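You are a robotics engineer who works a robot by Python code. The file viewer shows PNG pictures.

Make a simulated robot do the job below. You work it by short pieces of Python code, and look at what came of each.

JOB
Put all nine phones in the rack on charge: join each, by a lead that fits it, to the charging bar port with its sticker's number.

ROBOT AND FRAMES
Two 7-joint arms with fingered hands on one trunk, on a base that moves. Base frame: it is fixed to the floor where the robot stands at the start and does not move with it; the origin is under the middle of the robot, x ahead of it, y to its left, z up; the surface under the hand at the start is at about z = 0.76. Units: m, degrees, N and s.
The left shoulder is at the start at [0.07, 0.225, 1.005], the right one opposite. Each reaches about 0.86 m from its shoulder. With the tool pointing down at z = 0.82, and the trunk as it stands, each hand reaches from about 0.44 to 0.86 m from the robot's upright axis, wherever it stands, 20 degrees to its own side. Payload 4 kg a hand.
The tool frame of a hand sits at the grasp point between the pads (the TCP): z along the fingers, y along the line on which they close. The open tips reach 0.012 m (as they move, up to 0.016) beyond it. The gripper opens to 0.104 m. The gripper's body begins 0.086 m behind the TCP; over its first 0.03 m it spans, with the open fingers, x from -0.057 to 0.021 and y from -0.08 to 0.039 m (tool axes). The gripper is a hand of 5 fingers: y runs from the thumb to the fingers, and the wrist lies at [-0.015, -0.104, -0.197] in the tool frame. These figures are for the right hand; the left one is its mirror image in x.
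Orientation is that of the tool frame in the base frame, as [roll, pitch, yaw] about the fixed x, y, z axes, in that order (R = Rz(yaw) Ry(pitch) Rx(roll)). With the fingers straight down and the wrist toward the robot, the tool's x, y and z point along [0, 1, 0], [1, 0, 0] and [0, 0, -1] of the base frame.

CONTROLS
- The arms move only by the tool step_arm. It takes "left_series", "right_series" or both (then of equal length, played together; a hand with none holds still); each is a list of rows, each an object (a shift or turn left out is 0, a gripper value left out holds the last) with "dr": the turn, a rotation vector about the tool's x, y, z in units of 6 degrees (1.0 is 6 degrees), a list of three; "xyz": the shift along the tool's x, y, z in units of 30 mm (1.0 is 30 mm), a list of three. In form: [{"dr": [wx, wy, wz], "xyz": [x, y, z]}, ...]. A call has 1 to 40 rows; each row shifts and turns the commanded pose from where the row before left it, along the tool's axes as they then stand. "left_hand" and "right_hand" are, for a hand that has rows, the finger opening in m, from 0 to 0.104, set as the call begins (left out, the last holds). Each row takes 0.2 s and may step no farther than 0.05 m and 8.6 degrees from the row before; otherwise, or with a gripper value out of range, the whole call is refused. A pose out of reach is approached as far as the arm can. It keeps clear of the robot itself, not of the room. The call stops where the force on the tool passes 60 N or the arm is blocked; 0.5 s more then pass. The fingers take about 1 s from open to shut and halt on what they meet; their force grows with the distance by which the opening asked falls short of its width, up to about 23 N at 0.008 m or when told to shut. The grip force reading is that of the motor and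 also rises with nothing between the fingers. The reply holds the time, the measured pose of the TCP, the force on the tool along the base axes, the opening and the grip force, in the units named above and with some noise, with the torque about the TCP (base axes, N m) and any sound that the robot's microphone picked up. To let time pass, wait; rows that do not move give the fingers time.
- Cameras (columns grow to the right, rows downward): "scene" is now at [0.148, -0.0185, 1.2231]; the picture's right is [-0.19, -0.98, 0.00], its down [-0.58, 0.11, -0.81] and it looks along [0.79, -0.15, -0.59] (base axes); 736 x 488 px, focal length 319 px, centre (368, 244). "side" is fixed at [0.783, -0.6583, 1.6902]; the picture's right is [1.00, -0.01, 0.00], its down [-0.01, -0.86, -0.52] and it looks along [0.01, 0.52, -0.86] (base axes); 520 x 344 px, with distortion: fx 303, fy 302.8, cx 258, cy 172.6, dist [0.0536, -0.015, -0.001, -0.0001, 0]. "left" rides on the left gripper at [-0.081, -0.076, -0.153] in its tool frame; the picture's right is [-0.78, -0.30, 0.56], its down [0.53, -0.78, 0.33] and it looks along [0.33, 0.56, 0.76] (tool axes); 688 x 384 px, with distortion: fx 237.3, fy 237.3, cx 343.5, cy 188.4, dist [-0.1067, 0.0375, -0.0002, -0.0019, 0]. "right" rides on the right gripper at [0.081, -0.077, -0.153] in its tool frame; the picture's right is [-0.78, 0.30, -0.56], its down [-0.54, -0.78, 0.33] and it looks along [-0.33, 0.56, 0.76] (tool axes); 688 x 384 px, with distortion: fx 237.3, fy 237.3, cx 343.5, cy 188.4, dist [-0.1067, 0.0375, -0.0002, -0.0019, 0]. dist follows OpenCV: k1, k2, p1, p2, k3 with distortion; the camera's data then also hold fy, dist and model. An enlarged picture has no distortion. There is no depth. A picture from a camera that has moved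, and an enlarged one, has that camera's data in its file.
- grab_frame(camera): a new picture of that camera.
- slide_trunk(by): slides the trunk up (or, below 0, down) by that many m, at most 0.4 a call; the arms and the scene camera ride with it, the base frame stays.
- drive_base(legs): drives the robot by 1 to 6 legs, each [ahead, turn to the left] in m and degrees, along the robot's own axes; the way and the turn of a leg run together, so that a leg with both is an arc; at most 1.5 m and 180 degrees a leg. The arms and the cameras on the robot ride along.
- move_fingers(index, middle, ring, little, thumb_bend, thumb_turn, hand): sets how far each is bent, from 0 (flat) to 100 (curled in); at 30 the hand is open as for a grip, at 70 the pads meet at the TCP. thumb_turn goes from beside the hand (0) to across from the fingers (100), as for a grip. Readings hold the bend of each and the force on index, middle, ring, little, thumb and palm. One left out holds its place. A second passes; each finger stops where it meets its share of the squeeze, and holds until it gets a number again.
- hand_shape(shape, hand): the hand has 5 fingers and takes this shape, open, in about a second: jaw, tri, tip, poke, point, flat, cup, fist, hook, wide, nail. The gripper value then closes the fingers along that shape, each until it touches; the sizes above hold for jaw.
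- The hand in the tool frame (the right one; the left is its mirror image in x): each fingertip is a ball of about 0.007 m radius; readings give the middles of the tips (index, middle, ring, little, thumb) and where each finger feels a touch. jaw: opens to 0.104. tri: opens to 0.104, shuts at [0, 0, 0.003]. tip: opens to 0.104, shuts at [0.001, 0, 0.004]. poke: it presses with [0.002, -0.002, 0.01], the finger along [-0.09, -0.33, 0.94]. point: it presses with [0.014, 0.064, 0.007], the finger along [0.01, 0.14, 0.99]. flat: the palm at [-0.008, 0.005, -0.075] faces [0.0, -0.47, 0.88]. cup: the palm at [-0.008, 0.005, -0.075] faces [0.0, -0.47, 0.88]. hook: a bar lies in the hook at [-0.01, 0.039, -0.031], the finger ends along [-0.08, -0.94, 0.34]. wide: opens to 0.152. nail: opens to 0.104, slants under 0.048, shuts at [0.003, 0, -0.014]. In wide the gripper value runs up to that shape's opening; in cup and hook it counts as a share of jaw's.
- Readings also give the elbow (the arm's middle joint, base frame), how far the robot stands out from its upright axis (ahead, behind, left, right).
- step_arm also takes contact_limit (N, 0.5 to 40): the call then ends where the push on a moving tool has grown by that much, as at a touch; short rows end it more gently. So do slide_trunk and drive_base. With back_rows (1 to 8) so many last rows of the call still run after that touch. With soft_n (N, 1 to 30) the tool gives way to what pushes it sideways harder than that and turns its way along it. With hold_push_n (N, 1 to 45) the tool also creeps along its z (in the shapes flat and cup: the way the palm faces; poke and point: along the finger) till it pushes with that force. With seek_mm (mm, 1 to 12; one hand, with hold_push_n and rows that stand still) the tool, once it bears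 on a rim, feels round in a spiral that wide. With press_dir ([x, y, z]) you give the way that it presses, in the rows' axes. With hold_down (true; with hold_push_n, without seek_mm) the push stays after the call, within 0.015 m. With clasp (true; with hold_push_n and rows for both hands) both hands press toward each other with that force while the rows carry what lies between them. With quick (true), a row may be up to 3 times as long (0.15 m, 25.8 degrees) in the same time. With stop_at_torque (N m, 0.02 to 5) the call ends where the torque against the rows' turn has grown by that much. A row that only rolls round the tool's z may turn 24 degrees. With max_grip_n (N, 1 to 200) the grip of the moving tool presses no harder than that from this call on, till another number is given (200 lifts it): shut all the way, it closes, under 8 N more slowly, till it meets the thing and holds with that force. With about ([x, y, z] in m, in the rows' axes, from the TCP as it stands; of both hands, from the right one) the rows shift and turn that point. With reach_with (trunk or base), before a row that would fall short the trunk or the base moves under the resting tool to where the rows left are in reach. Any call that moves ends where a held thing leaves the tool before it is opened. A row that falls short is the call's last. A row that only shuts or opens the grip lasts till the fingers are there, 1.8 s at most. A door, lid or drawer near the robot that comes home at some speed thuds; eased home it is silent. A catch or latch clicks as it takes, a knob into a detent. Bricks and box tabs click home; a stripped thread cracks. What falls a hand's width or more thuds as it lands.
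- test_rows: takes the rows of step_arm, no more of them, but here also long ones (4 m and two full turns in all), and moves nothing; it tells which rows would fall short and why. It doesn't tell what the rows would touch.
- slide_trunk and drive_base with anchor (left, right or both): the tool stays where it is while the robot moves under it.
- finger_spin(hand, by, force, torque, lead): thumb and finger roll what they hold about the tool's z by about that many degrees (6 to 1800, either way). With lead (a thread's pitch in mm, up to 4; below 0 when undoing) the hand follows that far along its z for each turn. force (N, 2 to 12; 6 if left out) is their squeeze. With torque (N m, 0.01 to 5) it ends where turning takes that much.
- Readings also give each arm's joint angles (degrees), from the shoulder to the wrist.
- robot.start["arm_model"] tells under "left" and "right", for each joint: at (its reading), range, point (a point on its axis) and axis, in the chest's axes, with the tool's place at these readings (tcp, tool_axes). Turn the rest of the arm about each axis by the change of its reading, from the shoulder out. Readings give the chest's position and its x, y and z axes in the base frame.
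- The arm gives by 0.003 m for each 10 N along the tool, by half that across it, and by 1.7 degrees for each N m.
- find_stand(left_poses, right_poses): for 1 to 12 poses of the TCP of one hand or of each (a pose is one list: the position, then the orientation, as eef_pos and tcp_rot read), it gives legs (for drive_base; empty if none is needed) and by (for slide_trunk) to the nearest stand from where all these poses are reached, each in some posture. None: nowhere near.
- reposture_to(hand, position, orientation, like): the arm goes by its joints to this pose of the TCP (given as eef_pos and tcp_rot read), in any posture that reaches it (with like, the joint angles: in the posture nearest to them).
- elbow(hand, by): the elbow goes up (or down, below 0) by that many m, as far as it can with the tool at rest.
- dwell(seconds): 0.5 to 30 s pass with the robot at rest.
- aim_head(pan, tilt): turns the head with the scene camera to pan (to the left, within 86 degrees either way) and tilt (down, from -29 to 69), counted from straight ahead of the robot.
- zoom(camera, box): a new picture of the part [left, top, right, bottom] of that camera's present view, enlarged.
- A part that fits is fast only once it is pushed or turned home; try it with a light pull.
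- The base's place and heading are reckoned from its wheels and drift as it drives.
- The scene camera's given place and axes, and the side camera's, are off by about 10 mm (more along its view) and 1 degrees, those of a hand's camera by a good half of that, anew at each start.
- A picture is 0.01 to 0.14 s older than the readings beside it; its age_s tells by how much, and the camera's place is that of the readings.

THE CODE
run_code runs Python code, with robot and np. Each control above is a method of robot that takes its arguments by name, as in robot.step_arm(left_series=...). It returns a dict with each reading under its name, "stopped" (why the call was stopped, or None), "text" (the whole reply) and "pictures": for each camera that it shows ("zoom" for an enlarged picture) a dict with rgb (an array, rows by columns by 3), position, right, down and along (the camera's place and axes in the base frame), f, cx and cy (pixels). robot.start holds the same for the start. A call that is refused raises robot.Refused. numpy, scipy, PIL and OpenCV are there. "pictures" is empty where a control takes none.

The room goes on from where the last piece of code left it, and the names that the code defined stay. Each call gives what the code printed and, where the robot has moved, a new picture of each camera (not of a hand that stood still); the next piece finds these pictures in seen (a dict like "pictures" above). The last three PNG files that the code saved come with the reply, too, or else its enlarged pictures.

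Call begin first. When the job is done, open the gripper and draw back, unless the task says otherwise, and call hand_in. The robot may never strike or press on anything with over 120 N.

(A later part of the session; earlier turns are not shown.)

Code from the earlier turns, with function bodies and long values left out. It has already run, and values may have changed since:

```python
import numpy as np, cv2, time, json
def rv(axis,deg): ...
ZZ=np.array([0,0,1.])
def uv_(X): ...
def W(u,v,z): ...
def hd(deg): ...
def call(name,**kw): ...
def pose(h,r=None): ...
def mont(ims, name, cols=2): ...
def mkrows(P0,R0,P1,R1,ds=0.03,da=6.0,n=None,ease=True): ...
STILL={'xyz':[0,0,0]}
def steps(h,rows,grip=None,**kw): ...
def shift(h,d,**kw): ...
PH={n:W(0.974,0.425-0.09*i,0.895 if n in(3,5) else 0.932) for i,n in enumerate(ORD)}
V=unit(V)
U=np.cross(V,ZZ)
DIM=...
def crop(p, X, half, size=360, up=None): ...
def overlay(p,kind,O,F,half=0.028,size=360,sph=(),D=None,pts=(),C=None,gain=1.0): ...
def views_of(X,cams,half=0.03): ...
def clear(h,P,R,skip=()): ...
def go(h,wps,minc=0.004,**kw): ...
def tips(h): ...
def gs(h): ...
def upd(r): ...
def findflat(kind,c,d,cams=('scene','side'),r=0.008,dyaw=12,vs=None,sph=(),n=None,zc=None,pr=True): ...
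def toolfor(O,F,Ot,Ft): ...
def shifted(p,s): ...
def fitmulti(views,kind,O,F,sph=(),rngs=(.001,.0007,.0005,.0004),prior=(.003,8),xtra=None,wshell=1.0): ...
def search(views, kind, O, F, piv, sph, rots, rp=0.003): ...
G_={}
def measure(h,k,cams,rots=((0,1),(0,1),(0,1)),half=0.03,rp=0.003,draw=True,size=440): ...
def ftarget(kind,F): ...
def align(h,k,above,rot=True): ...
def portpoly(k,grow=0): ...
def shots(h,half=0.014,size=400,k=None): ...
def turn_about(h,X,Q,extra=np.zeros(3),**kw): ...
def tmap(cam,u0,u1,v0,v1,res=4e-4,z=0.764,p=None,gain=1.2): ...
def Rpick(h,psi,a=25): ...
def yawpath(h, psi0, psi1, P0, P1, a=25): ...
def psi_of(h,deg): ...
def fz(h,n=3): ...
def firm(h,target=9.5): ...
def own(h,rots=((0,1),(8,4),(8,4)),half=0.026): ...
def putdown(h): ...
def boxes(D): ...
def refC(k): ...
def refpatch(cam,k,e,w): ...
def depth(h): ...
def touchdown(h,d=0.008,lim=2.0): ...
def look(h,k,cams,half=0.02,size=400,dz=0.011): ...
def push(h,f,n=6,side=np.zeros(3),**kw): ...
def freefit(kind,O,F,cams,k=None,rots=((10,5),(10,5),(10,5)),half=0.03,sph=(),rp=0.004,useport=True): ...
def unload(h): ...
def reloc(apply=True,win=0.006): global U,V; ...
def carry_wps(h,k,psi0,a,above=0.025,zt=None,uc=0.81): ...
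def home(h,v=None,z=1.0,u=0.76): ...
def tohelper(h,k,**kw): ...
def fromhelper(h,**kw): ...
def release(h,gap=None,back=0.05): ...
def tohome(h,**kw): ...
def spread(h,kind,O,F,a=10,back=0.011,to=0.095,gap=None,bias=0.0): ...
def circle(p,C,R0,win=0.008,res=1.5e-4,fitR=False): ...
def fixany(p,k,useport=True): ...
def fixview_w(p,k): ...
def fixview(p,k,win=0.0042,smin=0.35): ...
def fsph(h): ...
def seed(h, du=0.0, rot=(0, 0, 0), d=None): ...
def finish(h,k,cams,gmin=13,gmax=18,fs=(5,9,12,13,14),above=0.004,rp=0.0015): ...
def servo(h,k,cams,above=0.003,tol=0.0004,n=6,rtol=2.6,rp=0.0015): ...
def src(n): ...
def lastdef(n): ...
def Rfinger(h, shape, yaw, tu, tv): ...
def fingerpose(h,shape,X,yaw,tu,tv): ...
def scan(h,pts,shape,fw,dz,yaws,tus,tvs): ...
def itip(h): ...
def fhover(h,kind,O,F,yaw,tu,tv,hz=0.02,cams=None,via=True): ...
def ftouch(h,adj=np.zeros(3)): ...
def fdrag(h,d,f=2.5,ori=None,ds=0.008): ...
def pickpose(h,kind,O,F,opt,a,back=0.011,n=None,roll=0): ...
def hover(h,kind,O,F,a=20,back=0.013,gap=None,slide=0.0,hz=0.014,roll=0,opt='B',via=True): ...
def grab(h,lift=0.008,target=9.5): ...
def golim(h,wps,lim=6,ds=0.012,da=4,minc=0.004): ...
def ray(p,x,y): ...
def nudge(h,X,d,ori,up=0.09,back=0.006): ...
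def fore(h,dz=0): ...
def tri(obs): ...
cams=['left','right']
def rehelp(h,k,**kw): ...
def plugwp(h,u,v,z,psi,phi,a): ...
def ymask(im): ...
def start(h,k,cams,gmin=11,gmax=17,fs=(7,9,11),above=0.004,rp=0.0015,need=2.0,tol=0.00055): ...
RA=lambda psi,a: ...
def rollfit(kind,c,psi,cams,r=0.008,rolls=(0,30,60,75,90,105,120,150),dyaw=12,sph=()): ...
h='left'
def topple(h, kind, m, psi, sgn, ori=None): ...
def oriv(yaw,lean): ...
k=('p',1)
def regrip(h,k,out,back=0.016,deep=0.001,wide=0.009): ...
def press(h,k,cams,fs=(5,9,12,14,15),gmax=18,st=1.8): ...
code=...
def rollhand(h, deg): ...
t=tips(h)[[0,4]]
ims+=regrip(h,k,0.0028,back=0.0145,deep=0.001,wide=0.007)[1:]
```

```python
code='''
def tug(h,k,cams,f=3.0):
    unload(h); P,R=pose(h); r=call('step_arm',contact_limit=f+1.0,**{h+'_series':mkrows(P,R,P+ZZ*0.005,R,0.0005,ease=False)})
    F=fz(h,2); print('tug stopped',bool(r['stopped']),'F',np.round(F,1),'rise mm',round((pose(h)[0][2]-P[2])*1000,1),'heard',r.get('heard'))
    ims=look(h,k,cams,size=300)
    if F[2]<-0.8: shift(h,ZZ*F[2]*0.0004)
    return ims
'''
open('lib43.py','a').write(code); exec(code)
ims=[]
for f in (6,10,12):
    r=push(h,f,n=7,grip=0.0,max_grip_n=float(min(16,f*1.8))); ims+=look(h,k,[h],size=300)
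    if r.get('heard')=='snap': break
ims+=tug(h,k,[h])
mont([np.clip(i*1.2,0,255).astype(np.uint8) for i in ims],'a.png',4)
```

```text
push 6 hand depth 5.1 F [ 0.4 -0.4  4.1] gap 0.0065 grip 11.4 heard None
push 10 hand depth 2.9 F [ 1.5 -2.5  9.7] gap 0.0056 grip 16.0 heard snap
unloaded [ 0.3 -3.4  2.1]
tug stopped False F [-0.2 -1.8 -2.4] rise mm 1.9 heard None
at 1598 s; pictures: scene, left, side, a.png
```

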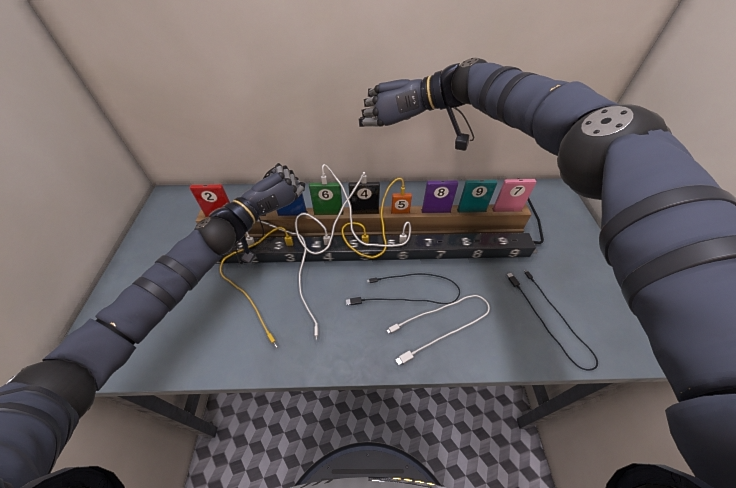

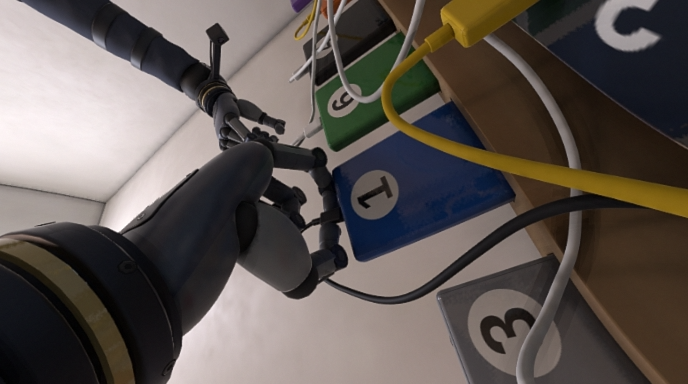

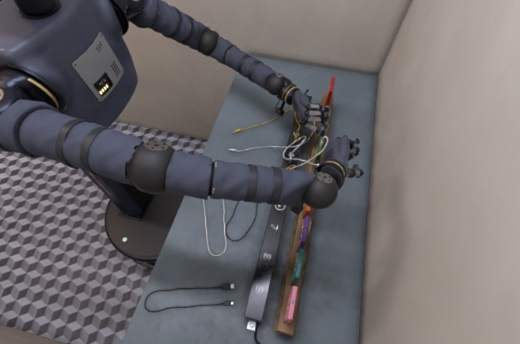

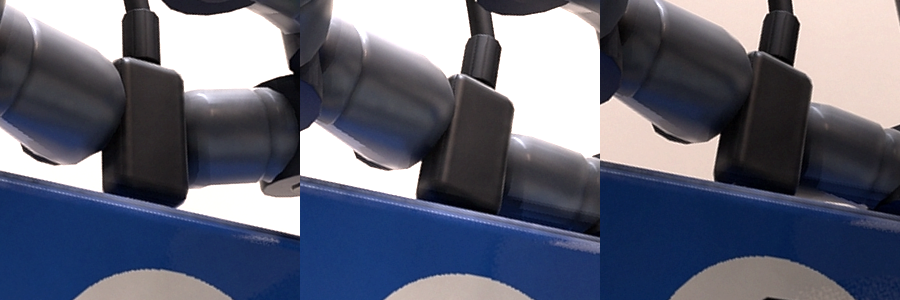

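```python
r=steps(h,[STILL]*5,grip=DIM['M']['W']+0.012); print(r.get('heard')); gs(h)
ims=look(h,k,[h],size=350)
shift(h,ZZ*0.005); shift(h,-U*0.04+ZZ*0.02,ds=0.01)
ims+=look(h,k,cams,size=350)
mont([np.clip(i*1.2,0,255).astype(np.uint8) for i in ims],'a.png',3)
```

```text
None
gap 0.0222 motor 0.0 ff [0.1, 0.0, 0.0, 0.1, 0.0] tips [-0.0035, 0.0182, -0.0135] [-0.0036, -0.019, -0.0158] touch None F [0.5, 0.0, 0.8] z 0.9418
at 1602 s; pictures: scene, left, side, a.png
```

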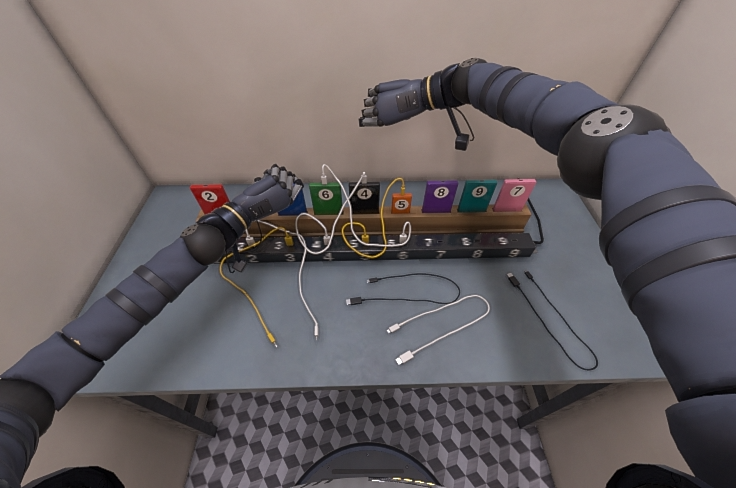

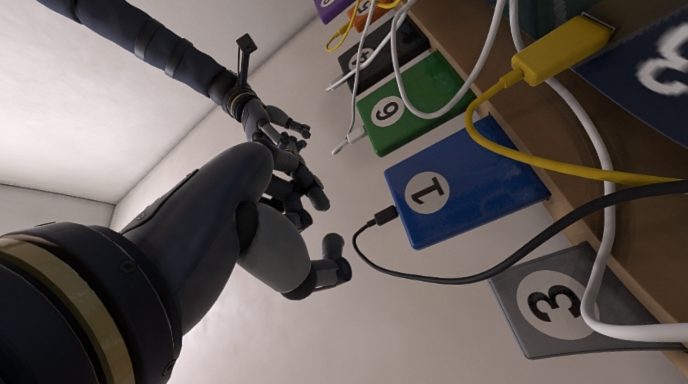

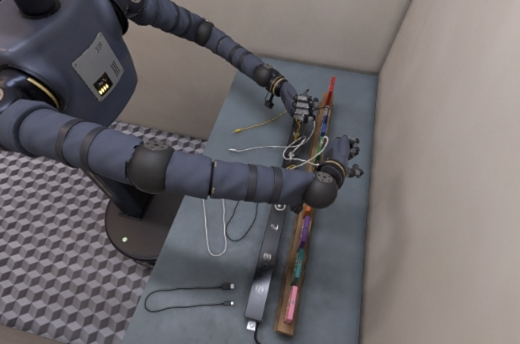

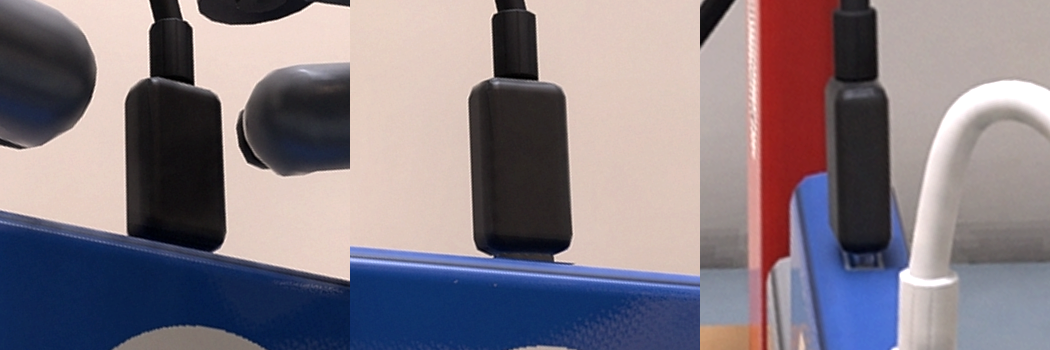

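```python
shift(h,U*0.038-ZZ*0.018,ds=0.008); steps(h,[STILL]*2,grip=DIM['M']['W']+0.008)
ims=regrip(h,k,0.0009,back=0.015,deep=0.0005,wide=0.008)[1:]
for f in (5,8,11):
    r=push(h,f,n=7,grip=0.0,max_grip_n=10.0); ims+=look(h,k,[h],size=300); gs(h)
mont([np.clip(i*1.2,0,255).astype(np.uint8) for i in ims],'a.png',5)
```

```text
unloaded [-0.4 -0.1  0. ]
regrip ('stk', 1.0, [-0.4, -0.6, 0.3]) [  2.4   1.  -11.4]
regrip ('stk', 1.0, [-0.3, -0.2, 0.6]) [ 0.6 -1.9 -1.3]
gap 0.0067 motor 5.4 ff [5.2, 0.1, 0.0, 0.0, 5.0] tips [-0.004, 0.0093, -0.0138] [-0.0026, -0.0129, -0.0154] touch ([-0.003, 0.0043, -0.0139], [-0.0029, -0.007, -0.0151]) F [0.2, -0.5, 0.5] z 0.9361
push 5 hand depth 5.5 F [ 0.2 -0.4  3.8] gap 0.0053 grip 9.8 heard None
gap 0.0053 motor 9.8 ff [8.8, 0.0, 0.0, 0.0, 8.4] tips [-0.0049, 0.0089, -0.013] [-0.0019, -0.0122, -0.0164] touch ([-0.0041, 0.0049, -0.0135], [-0.0012, -0.0063, -0.0156]) F [0.5, 0.0, 5.7] z 0.9357
push 8 hand depth 6.7 F [ 0.4 -0.9  6.7] gap 0.0052 grip 9.9 heard None
gap 0.0052 motor 9.9 ff [9.2, 0.0, 0.0, 0.1, 8.0] tips [-0.0049, 0.0089, -0.013] [-0.0003, -0.0109, -0.0165] touch ([-0.0041, 0.0052, -0.0146], [-0.0022, -0.0055, -0.0147]) F [1.0, -1.2, 8.7] z 0.9345
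push 11 hand depth 9.7 F [ 0.1 -0.7  9.4] gap 0.0052 grip 9.8 heard None
gap 0.0052 motor 9.8 ff [8.9, 0.0, 0.0, 0.1, 8.5] tips [-0.0049, 0.0089, -0.013] [-0.0003, -0.0109, -0.0165] touch ([-0.0042, 0.0055, -0.0137], [-0.0005, -0.0057, -0.0148]) F [-0.4, 0.1, 10.3] z 0.9315
at 1616 s; pictures: scene, left, side, a.png
```

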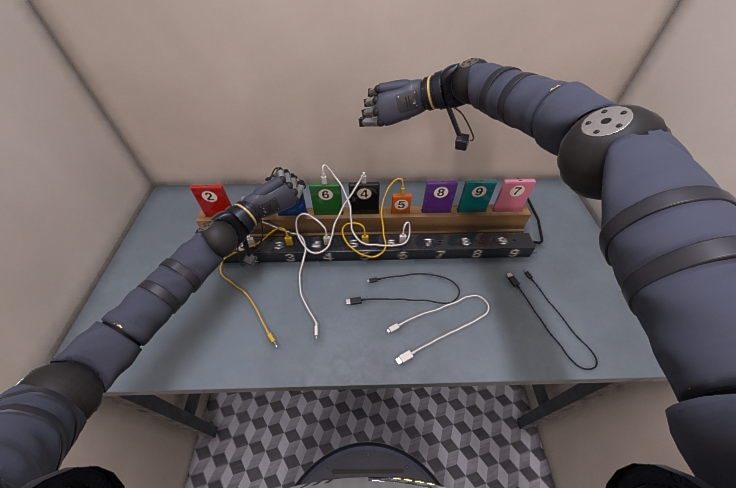

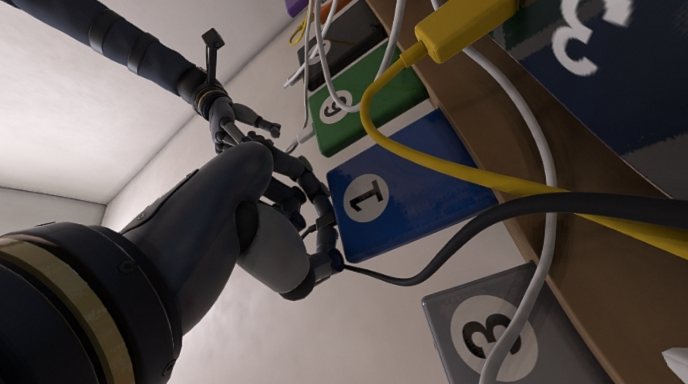

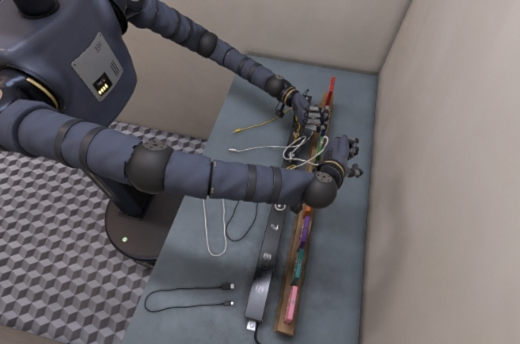

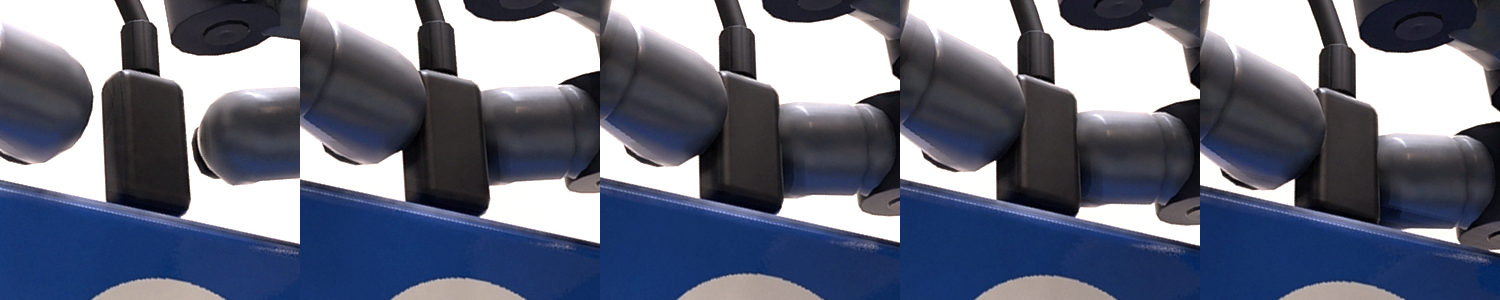

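```python
unload(h); steps(h,[STILL]*5,grip=DIM['M']['W']+0.012)
shift(h,ZZ*0.005); shift(h,-U*0.04+ZZ*0.022,ds=0.01)
ims=look(h,k,cams,size=350)
shift(h,-U*0.04+ZZ*0.05,ds=0.015)
go(h,[(W(0.76,0.30,0.99),Rpick(h,-150,0)),(W(0.70,0.33,0.90),Rpick(h,-140,10))])
OR,FR,vs=findflat('R',W(0.668,0.252,0),hd(-143),cams=['left','side'],r=0.012,dyaw=16,sph=fsph(h)); ims+=[overlay(vs[0],'R',OR,FR,0.04,350)]
mont([np.clip(i*1.2,0,255).astype(np.uint8) for i in ims],'a.png',3)
```

```text
unloaded [-0.2 -0.6  2.3]
R score 0.59 mid [0.6675 0.2491 0.7633] hd -142.4 [(150, 0.73), (142, 0.71)]
at 1631 s; pictures: scene, left, side, a.png
```

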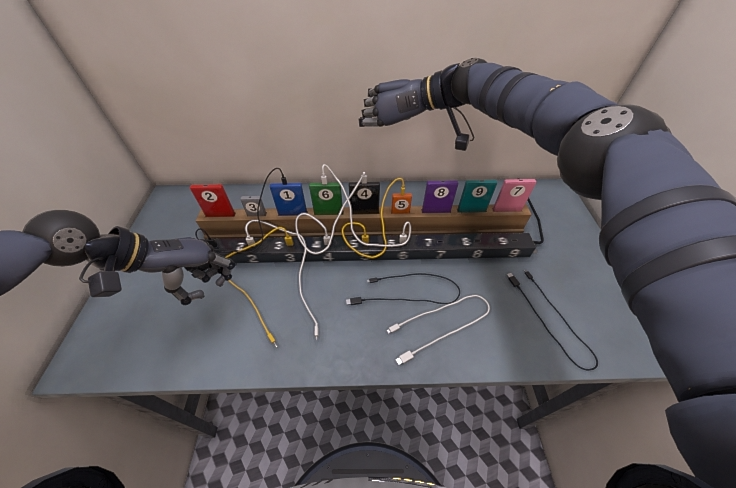

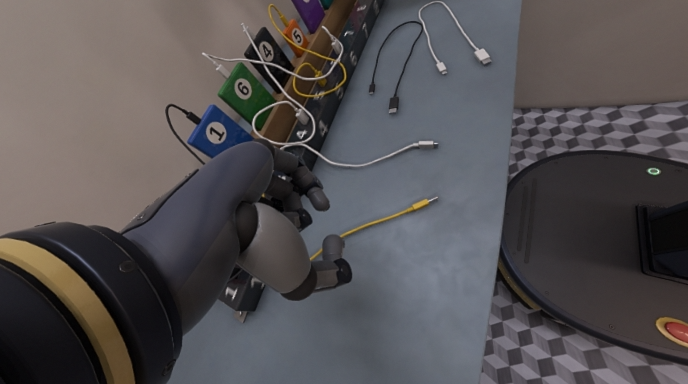

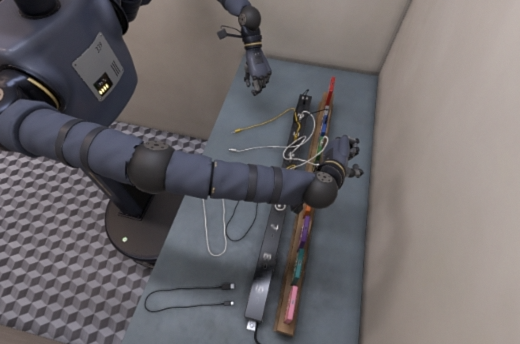

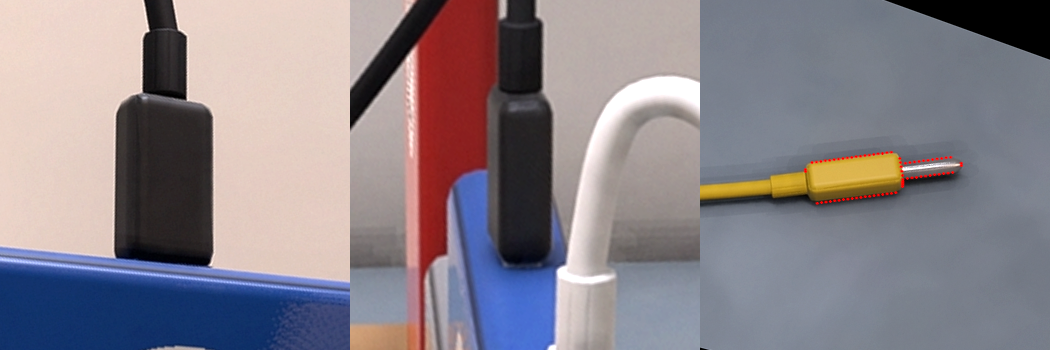

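```python
go(h,[(W(0.72,0.42,0.90),Rpick(h,-80,15))])
X=W(0.90,0.30,0.85)
ims=[np.clip(crop(p,X,0.15,600)['rgb']*1.4,0,255).astype(np.uint8) for p in views_of(X,['scene','left','right'],0.17)]
mont(ims,'a.png',3)
```

```text
at 1633 s; pictures: scene, left, side, a.png
```

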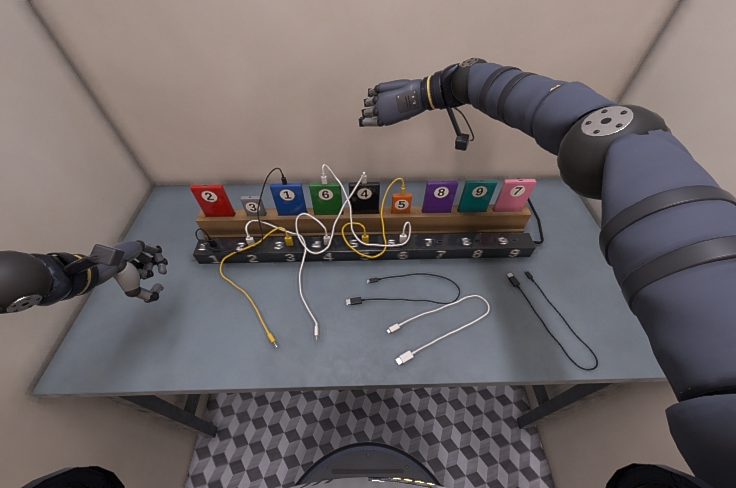

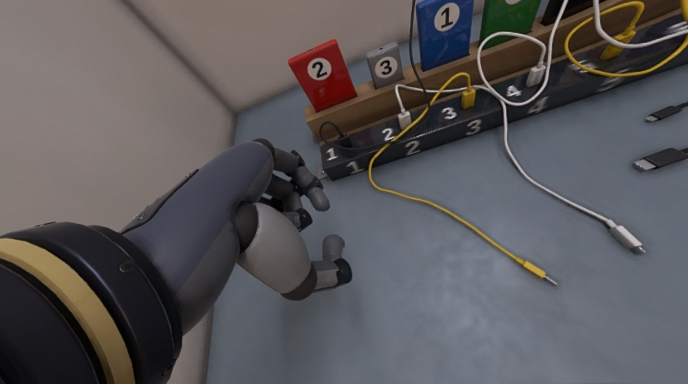

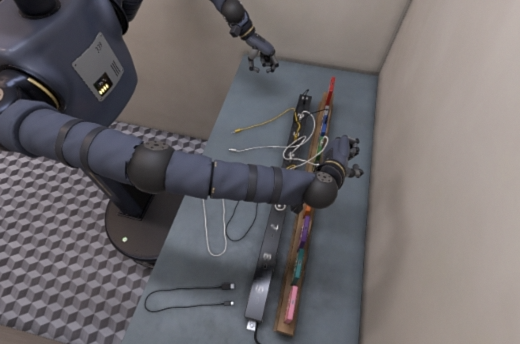

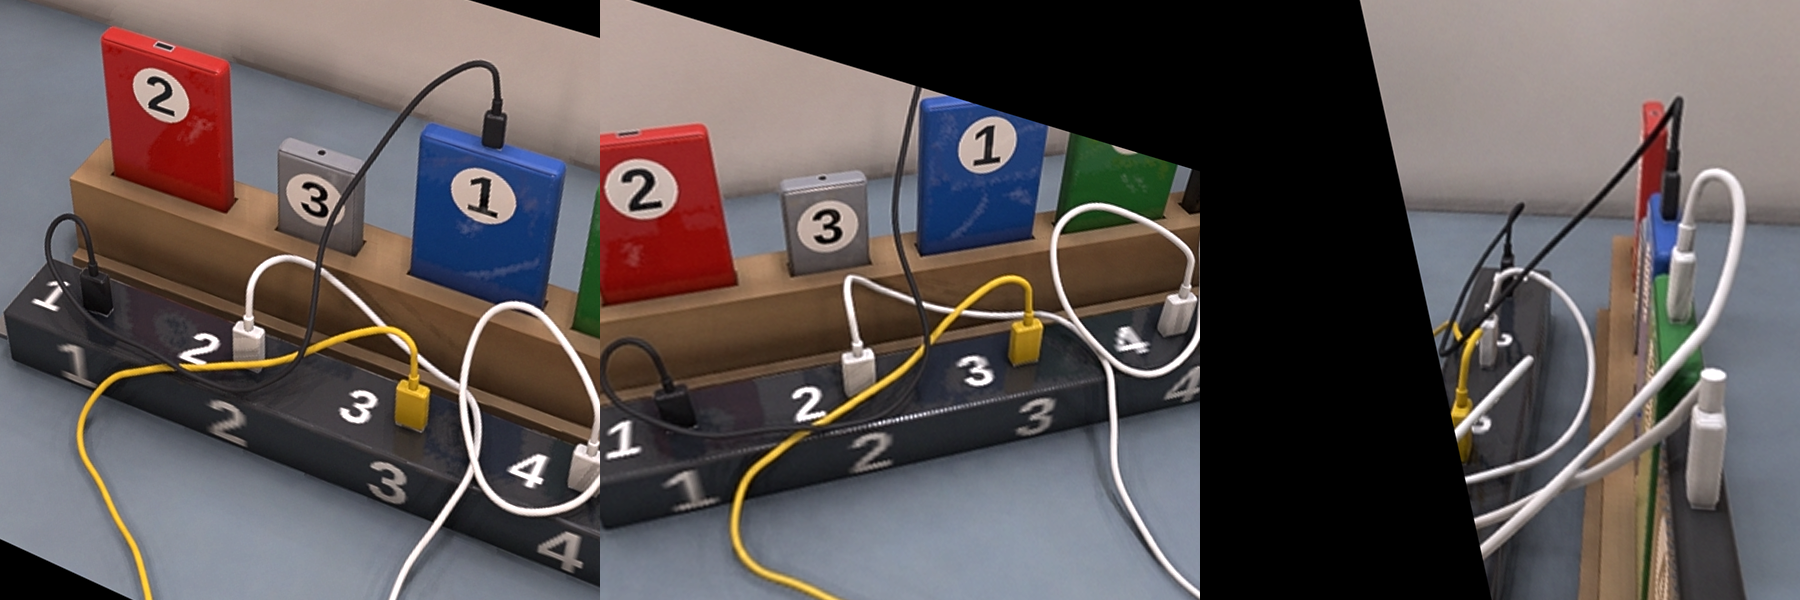

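```python
k=('p',3); c=uv_(PH[3])
go(h,[(W(0.70,0.30,0.86),Rpick(h,-135,15))])
ims=hover(h,'R',OR,FR,a=14,back=0.014,gap=0.0167)
ims+=grab(h,target=6)
mont(ims,'a.png',3)
```

```text
R score 0.69 mid [0.6691 0.2492 0.7633] hd -142.9 [(114, 0.78)]
touch True tip z [0.7667 0.7684] [0.2, 0.0, 0.0, 0.0, 0.6, 0.1] F [-0.4, 0.2, 1.2]
gap 0.0034 motor 4.9 ff [6.5, 0.0, 0.0, 0.0, 5.4] tips [-0.0034, 0.0057, -0.0145] [-0.0025, -0.0114, -0.0153] touch ([-0.0017, 0.0044, -0.0121], [-0.002, -0.0067, -0.0137]) F [-0.5, -0.6, 3.8] z 0.7523
gap 0.0027 motor 3.0 ff [2.5, 0.0, 0.0, 0.1, 2.6] tips [-0.0047, 0.0074, -0.0138] [-0.0023, -0.0117, -0.0152] touch ([-0.0032, 0.0006, -0.0147], [-0.0026, -0.0071, -0.0154]) F [0.5, 0.2, -0.3] z 0.7596
max_grip 12.6 gap 0.0025 motor 6.0 ff [4.2, 0.0, 0.0, 0.0, 4.2] tips [-0.0047, 0.0074, -0.0138] [-0.0036, -0.0115, -0.0151] touch ([-0.004, 0.0019, -0.0135], [-0.0031, -0.006, -0.0159]) F [-0.9, -0.4, -0.7] z 0.7595
own [(111, 0.69)] pinch [-12.7   0.7  -0.8] tilt a 9.3 skew -7.4 roll 1.2
at 1647 s; pictures: scene, left, side, a.png
```

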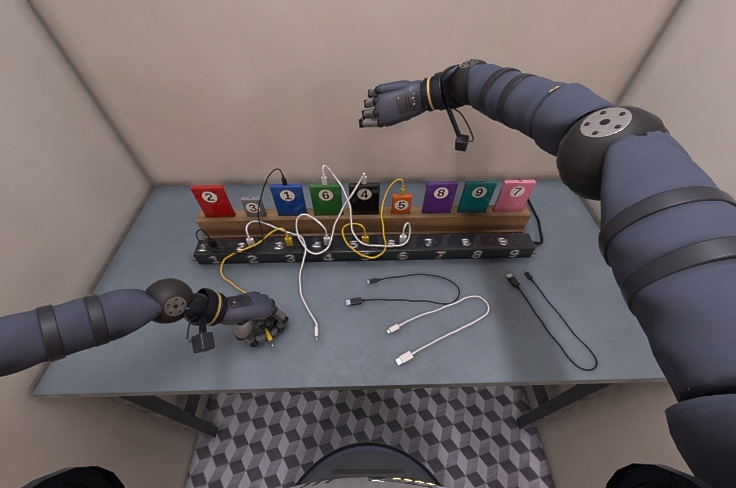

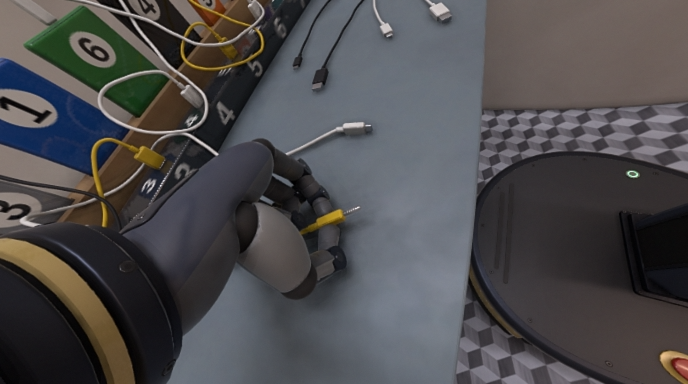

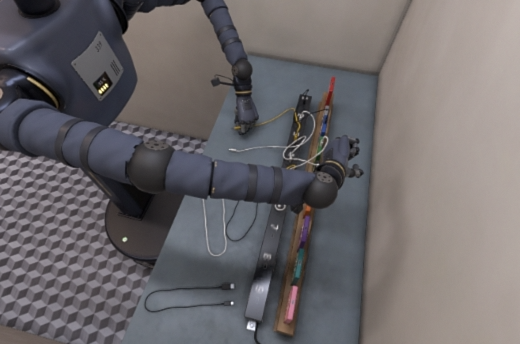

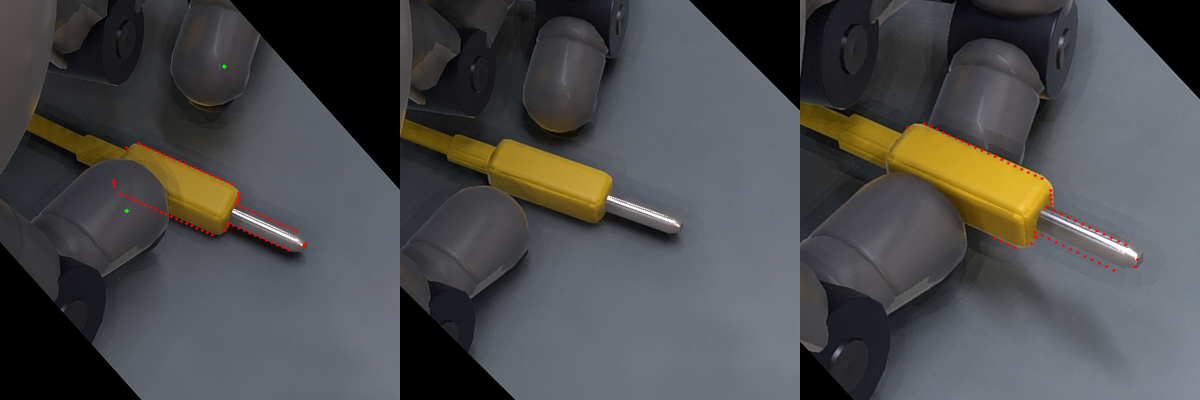

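```python
go(h,[plugwp(h,0.68,0.27,0.83,-145,0,12),plugwp(h,0.78,0.34,0.95,-165,40,12),plugwp(h,0.91,0.36,0.98,-180,90,12),plugwp(h,c[0],0.35,0.955,-180,90,12),plugwp(h,c[0],c[1],0.94,-180,90,12),plugwp(h,c[0],c[1],c[2]+0.040,-180,90,12)],ds=0.015,da=5); gs(h)
rehelp('right',k,du=-0.06,dz=0.17,dist=0.33,yaw=30)
measure(h,k,cams,rots=((16,8),(8,4),(8,4)),rp=0.004)
mont(G_[h]['ims'],'a.png',2); gs(h)
```

```text
gap 0.0019 motor 6.2 ff [4.5, 0.1, 0.0, 0.0, 4.5] tips [-0.0047, 0.0074, -0.0138] [-0.0036, -0.0108, -0.0151] touch ([-0.0041, 0.0022, -0.0145], [-0.0034, -0.0064, -0.0152]) F [0.1, -0.8, -0.4] z 0.9322
helper [1.0273 0.1482 1.0434]
tip-port mm [-1.05  0.61 23.11] rot uvz [ 1.3  1.7 -0. ] [(117, 0.97), (22, 0.27)] [('stk', 1.0, [-0.4, -0.2, -1.4]), (0.76, [2.3, 0.1, 1.0])] S [[0.0, -0.0], [0.0, -0.0]] pinch [-14.4   2.1  -1.4]
gap 0.0024 motor 5.5 ff [4.6, 0.0, 0.1, 0.1, 4.7] tips [-0.0047, 0.0074, -0.0138] [-0.0036, -0.0108, -0.0151] touch ([-0.0039, 0.0019, -0.0142], [-0.003, -0.0057, -0.0146]) F [0.1, 0.1, 0.5] z 0.932
at 1660 s; pictures: scene, right, left, side, a.png
```

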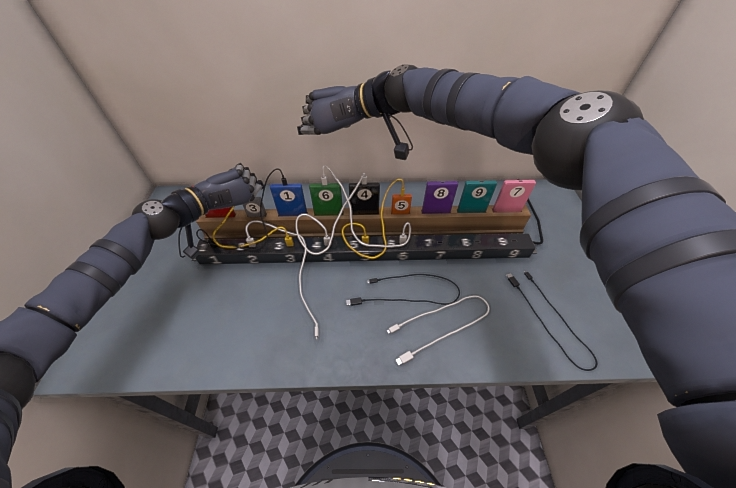

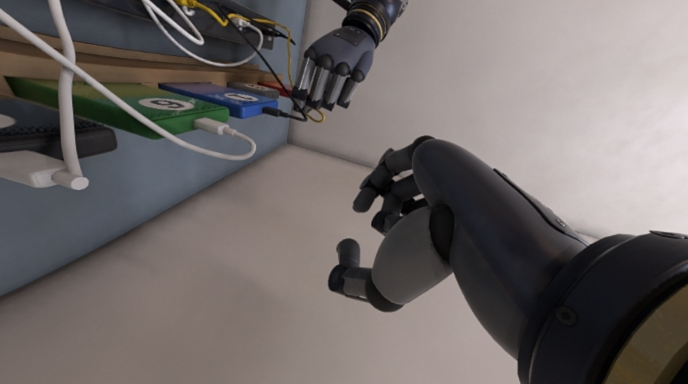

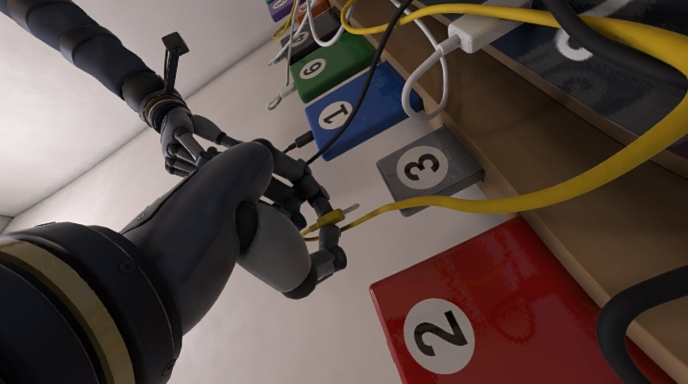

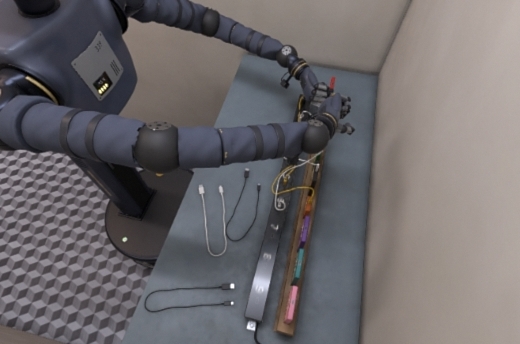

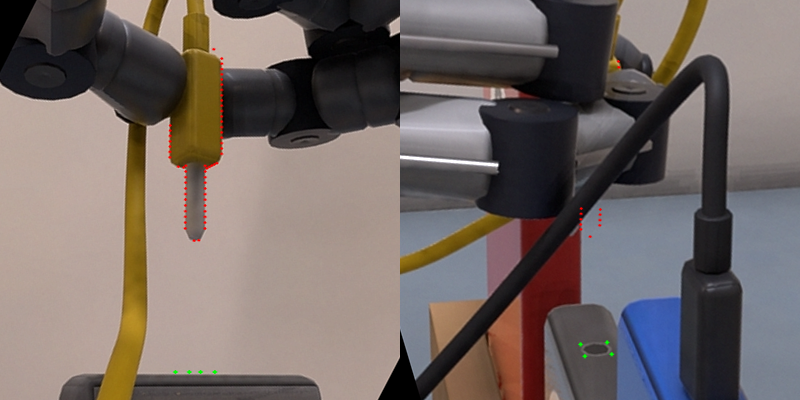

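```python
rehelp('right',k,du=-0.075,dz=0.145,dist=0.42,yaw=30)
seed(h,du=-0.0022)
g=G_[h]; P,R=align(h,k,0.006,rot=False); print(clear(h,P,R))
go(h,[(P,R)],ds=0.006,minc=0.001); steps(h,[STILL]*2)
measure(h,k,cams,rots=((0,4),(4,4),(4,4)),rp=0.002)
mont(G_[h]['ims']+shots(h,k=k,size=400,half=0.02)[2:],'a.png',4); gs(h)
```

```text
helper [1.0123 0.0582 1.0184]
(0.0094, 'pip_i', 'ph1')
tip-port mm [-1.43  0.77  6.45] rot uvz [ 3.6  6.1 -0.2] [(116, 0.97), (31, 0.81)] [('stk', 1.0, [-0.3, -0.4, -0.5]), (0.82, [1.6, -0.5, -0.6])] S [[-0.0, 0.0], [-0.0, 0.0]] pinch [-16.8   3.5  -2.6]
gap 0.0024 motor 5.8 ff [4.8, 0.0, 0.0, 0.0, 4.7] tips [-0.0047, 0.0074, -0.0138] [-0.0036, -0.0108, -0.0151] touch ([-0.0045, 0.0019, -0.0137], [-0.0032, -0.0063, -0.0151]) F [0.4, 0.5, 0.1] z 0.9162
at 1663 s; pictures: scene, right, left, side, a.png
```

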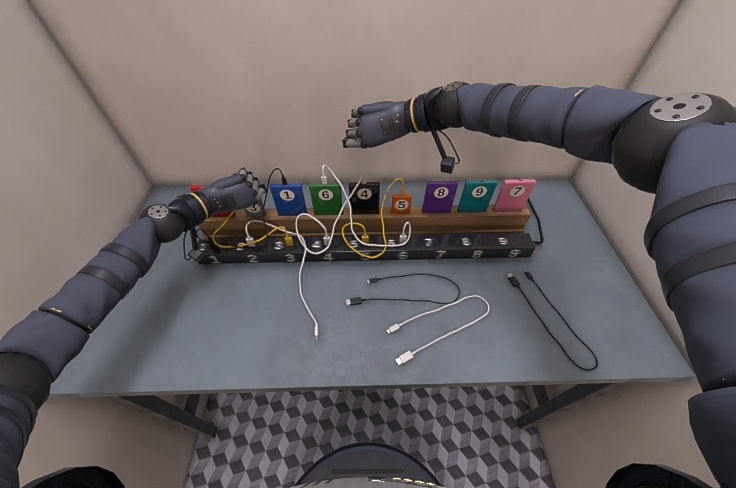

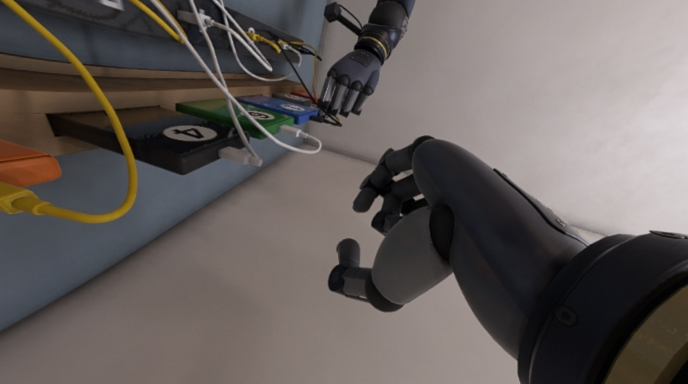

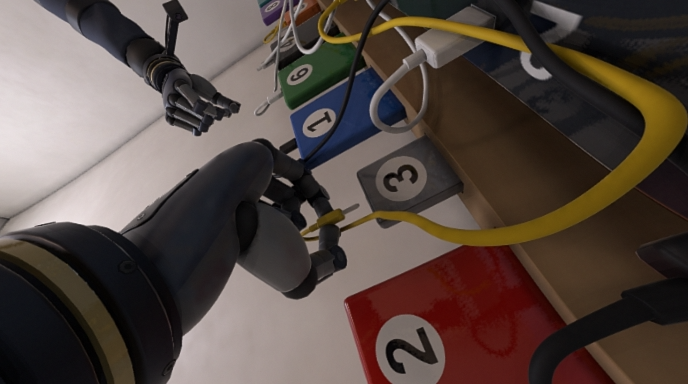

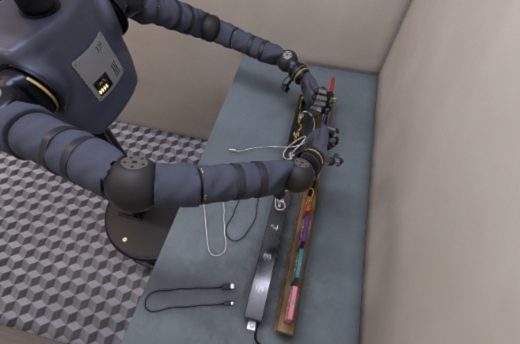

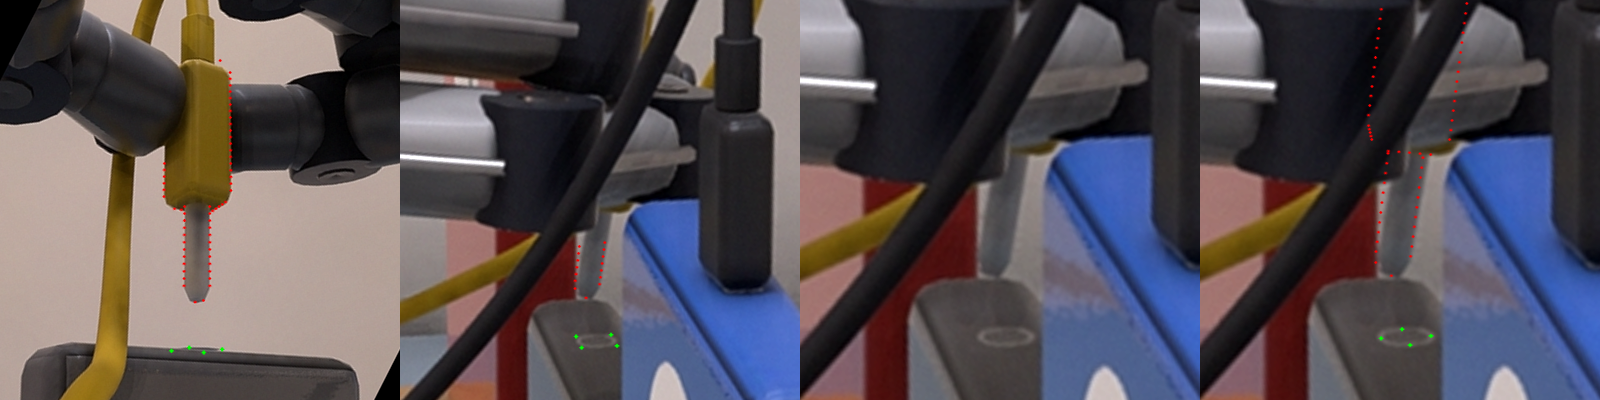

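```python
servo(h,k,cams,0.0035,rp=0.001,tol=0.0004)
mont(shots(h,k=k,size=350,half=0.02),'a.png',4); gs(h); print(clear(h,pose(h)[0]-ZZ*0.02,pose(h)[1]))
```

```text
tip-port mm [1.12 1.53 4.53] rot uvz [ 1.4  0.8 -0. ] [(115, 0.97), (49, 0.76)] [('stk', 1.0, [0.5, 0.8, -0.2]), (0.78, [1.7, -0.5, -0.6])] S [[0.0, 0.0], [-0.0, 0.0]] pinch [-16.5   2.   -3.6]
tip-port mm [-0.01  0.3   4.03] rot uvz [ 1.8  1.  -0. ] [(117, 0.97), (49, 0.92)] [('stk', 1.0, [0.4, 0.6, -1.1]), (0.76, [1.6, -0.5, -0.6])] S [[-0.0, 0.0], [-0.0, 0.0]] pinch [-15.8   2.7  -3.2]
gap 0.0011 motor 5.1 ff [5.4, 0.0, 0.0, 0.1, 5.5] tips [-0.0047, 0.006, -0.0127] [-0.0036, -0.0108, -0.0151] touch ([-0.0025, 0.0023, -0.0142], [-0.0036, -0.0063, -0.0143]) F [-0.3, -0.3, 0.9] z 0.9155
(0.0097, 'pip_i', 'ph1')
at 1665 s; pictures: scene, left, side, a.png
```

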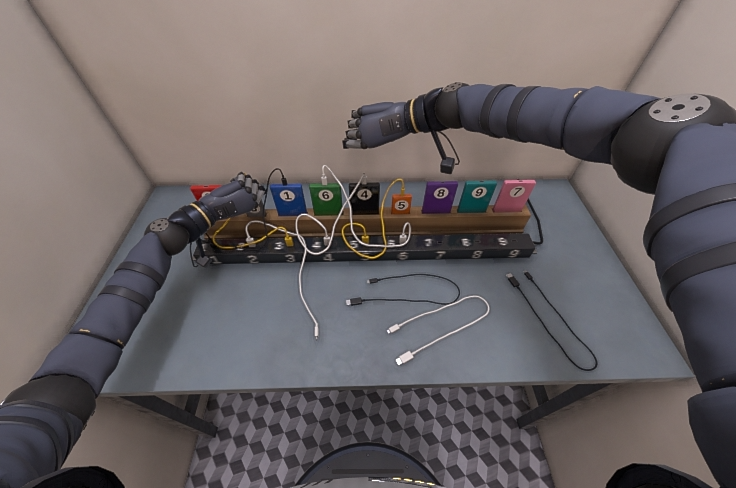

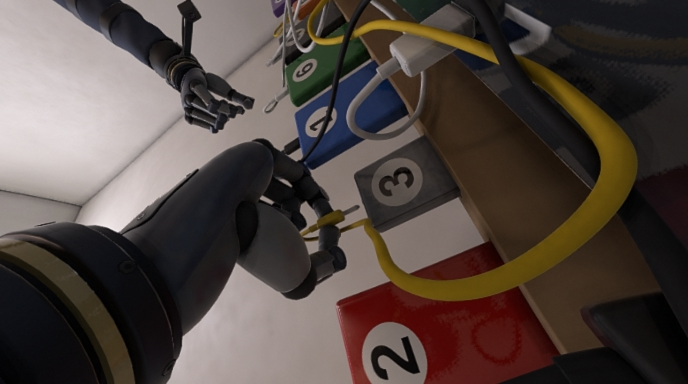

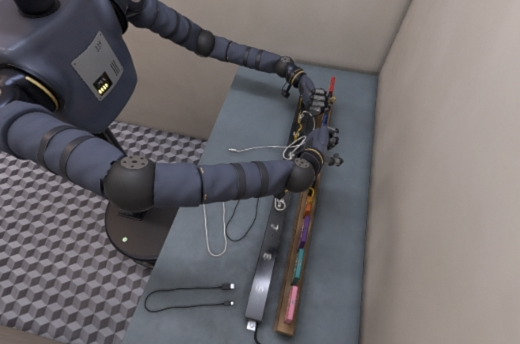

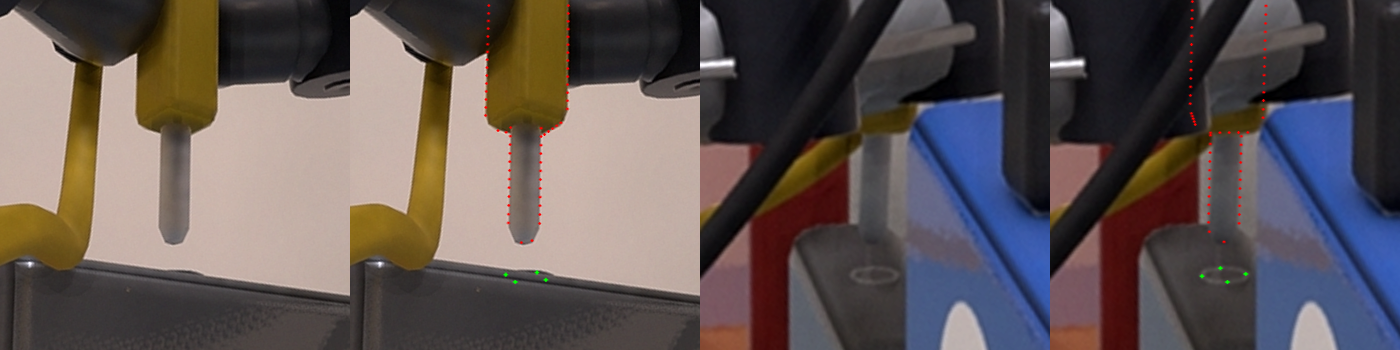

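```python
touchdown(h,0.013,2.5); G_[h]['gmin']=8
ims=look(h,k,cams,size=300)
if depth(h)>2: ims+=press(h,k,cams,fs=(4,7,9,11),gmax=11,st=0.8)
gs(h); ims+=look(h,k,cams[1:],size=300); mont(ims,'a.png',4)
```

```text
touchdown True hand depth 3.9 heard None
push 4 hand depth 5.0 F [ 0.4 -0.4  3.1] gap 0.0006 grip 7.9 heard None
push 7 hand depth 5.8 F [ 1.  -2.1  5.8] gap 0.0 grip 11.3 heard None
push 9 hand depth 7.3 F [ 0.9 -2.3  7.8] gap 0.0 grip 10.5 heard None
push 11 hand depth 9.4 F [ 0.8 -1.6  9.5] gap 0.0 grip 10.9 heard None
gap 0.0 motor 10.9 ff [9.1, 0.0, 0.0, 0.1, 9.9] tips [-0.0096, 0.004, -0.0138] [-0.0003, -0.0093, -0.0165] touch ([-0.0083, 0.0016, -0.014], [-0.0012, -0.0049, -0.0149]) F [0.2, -1.2, 9.7] z 0.9021
at 1675 s; pictures: scene, left, side, a.png
```

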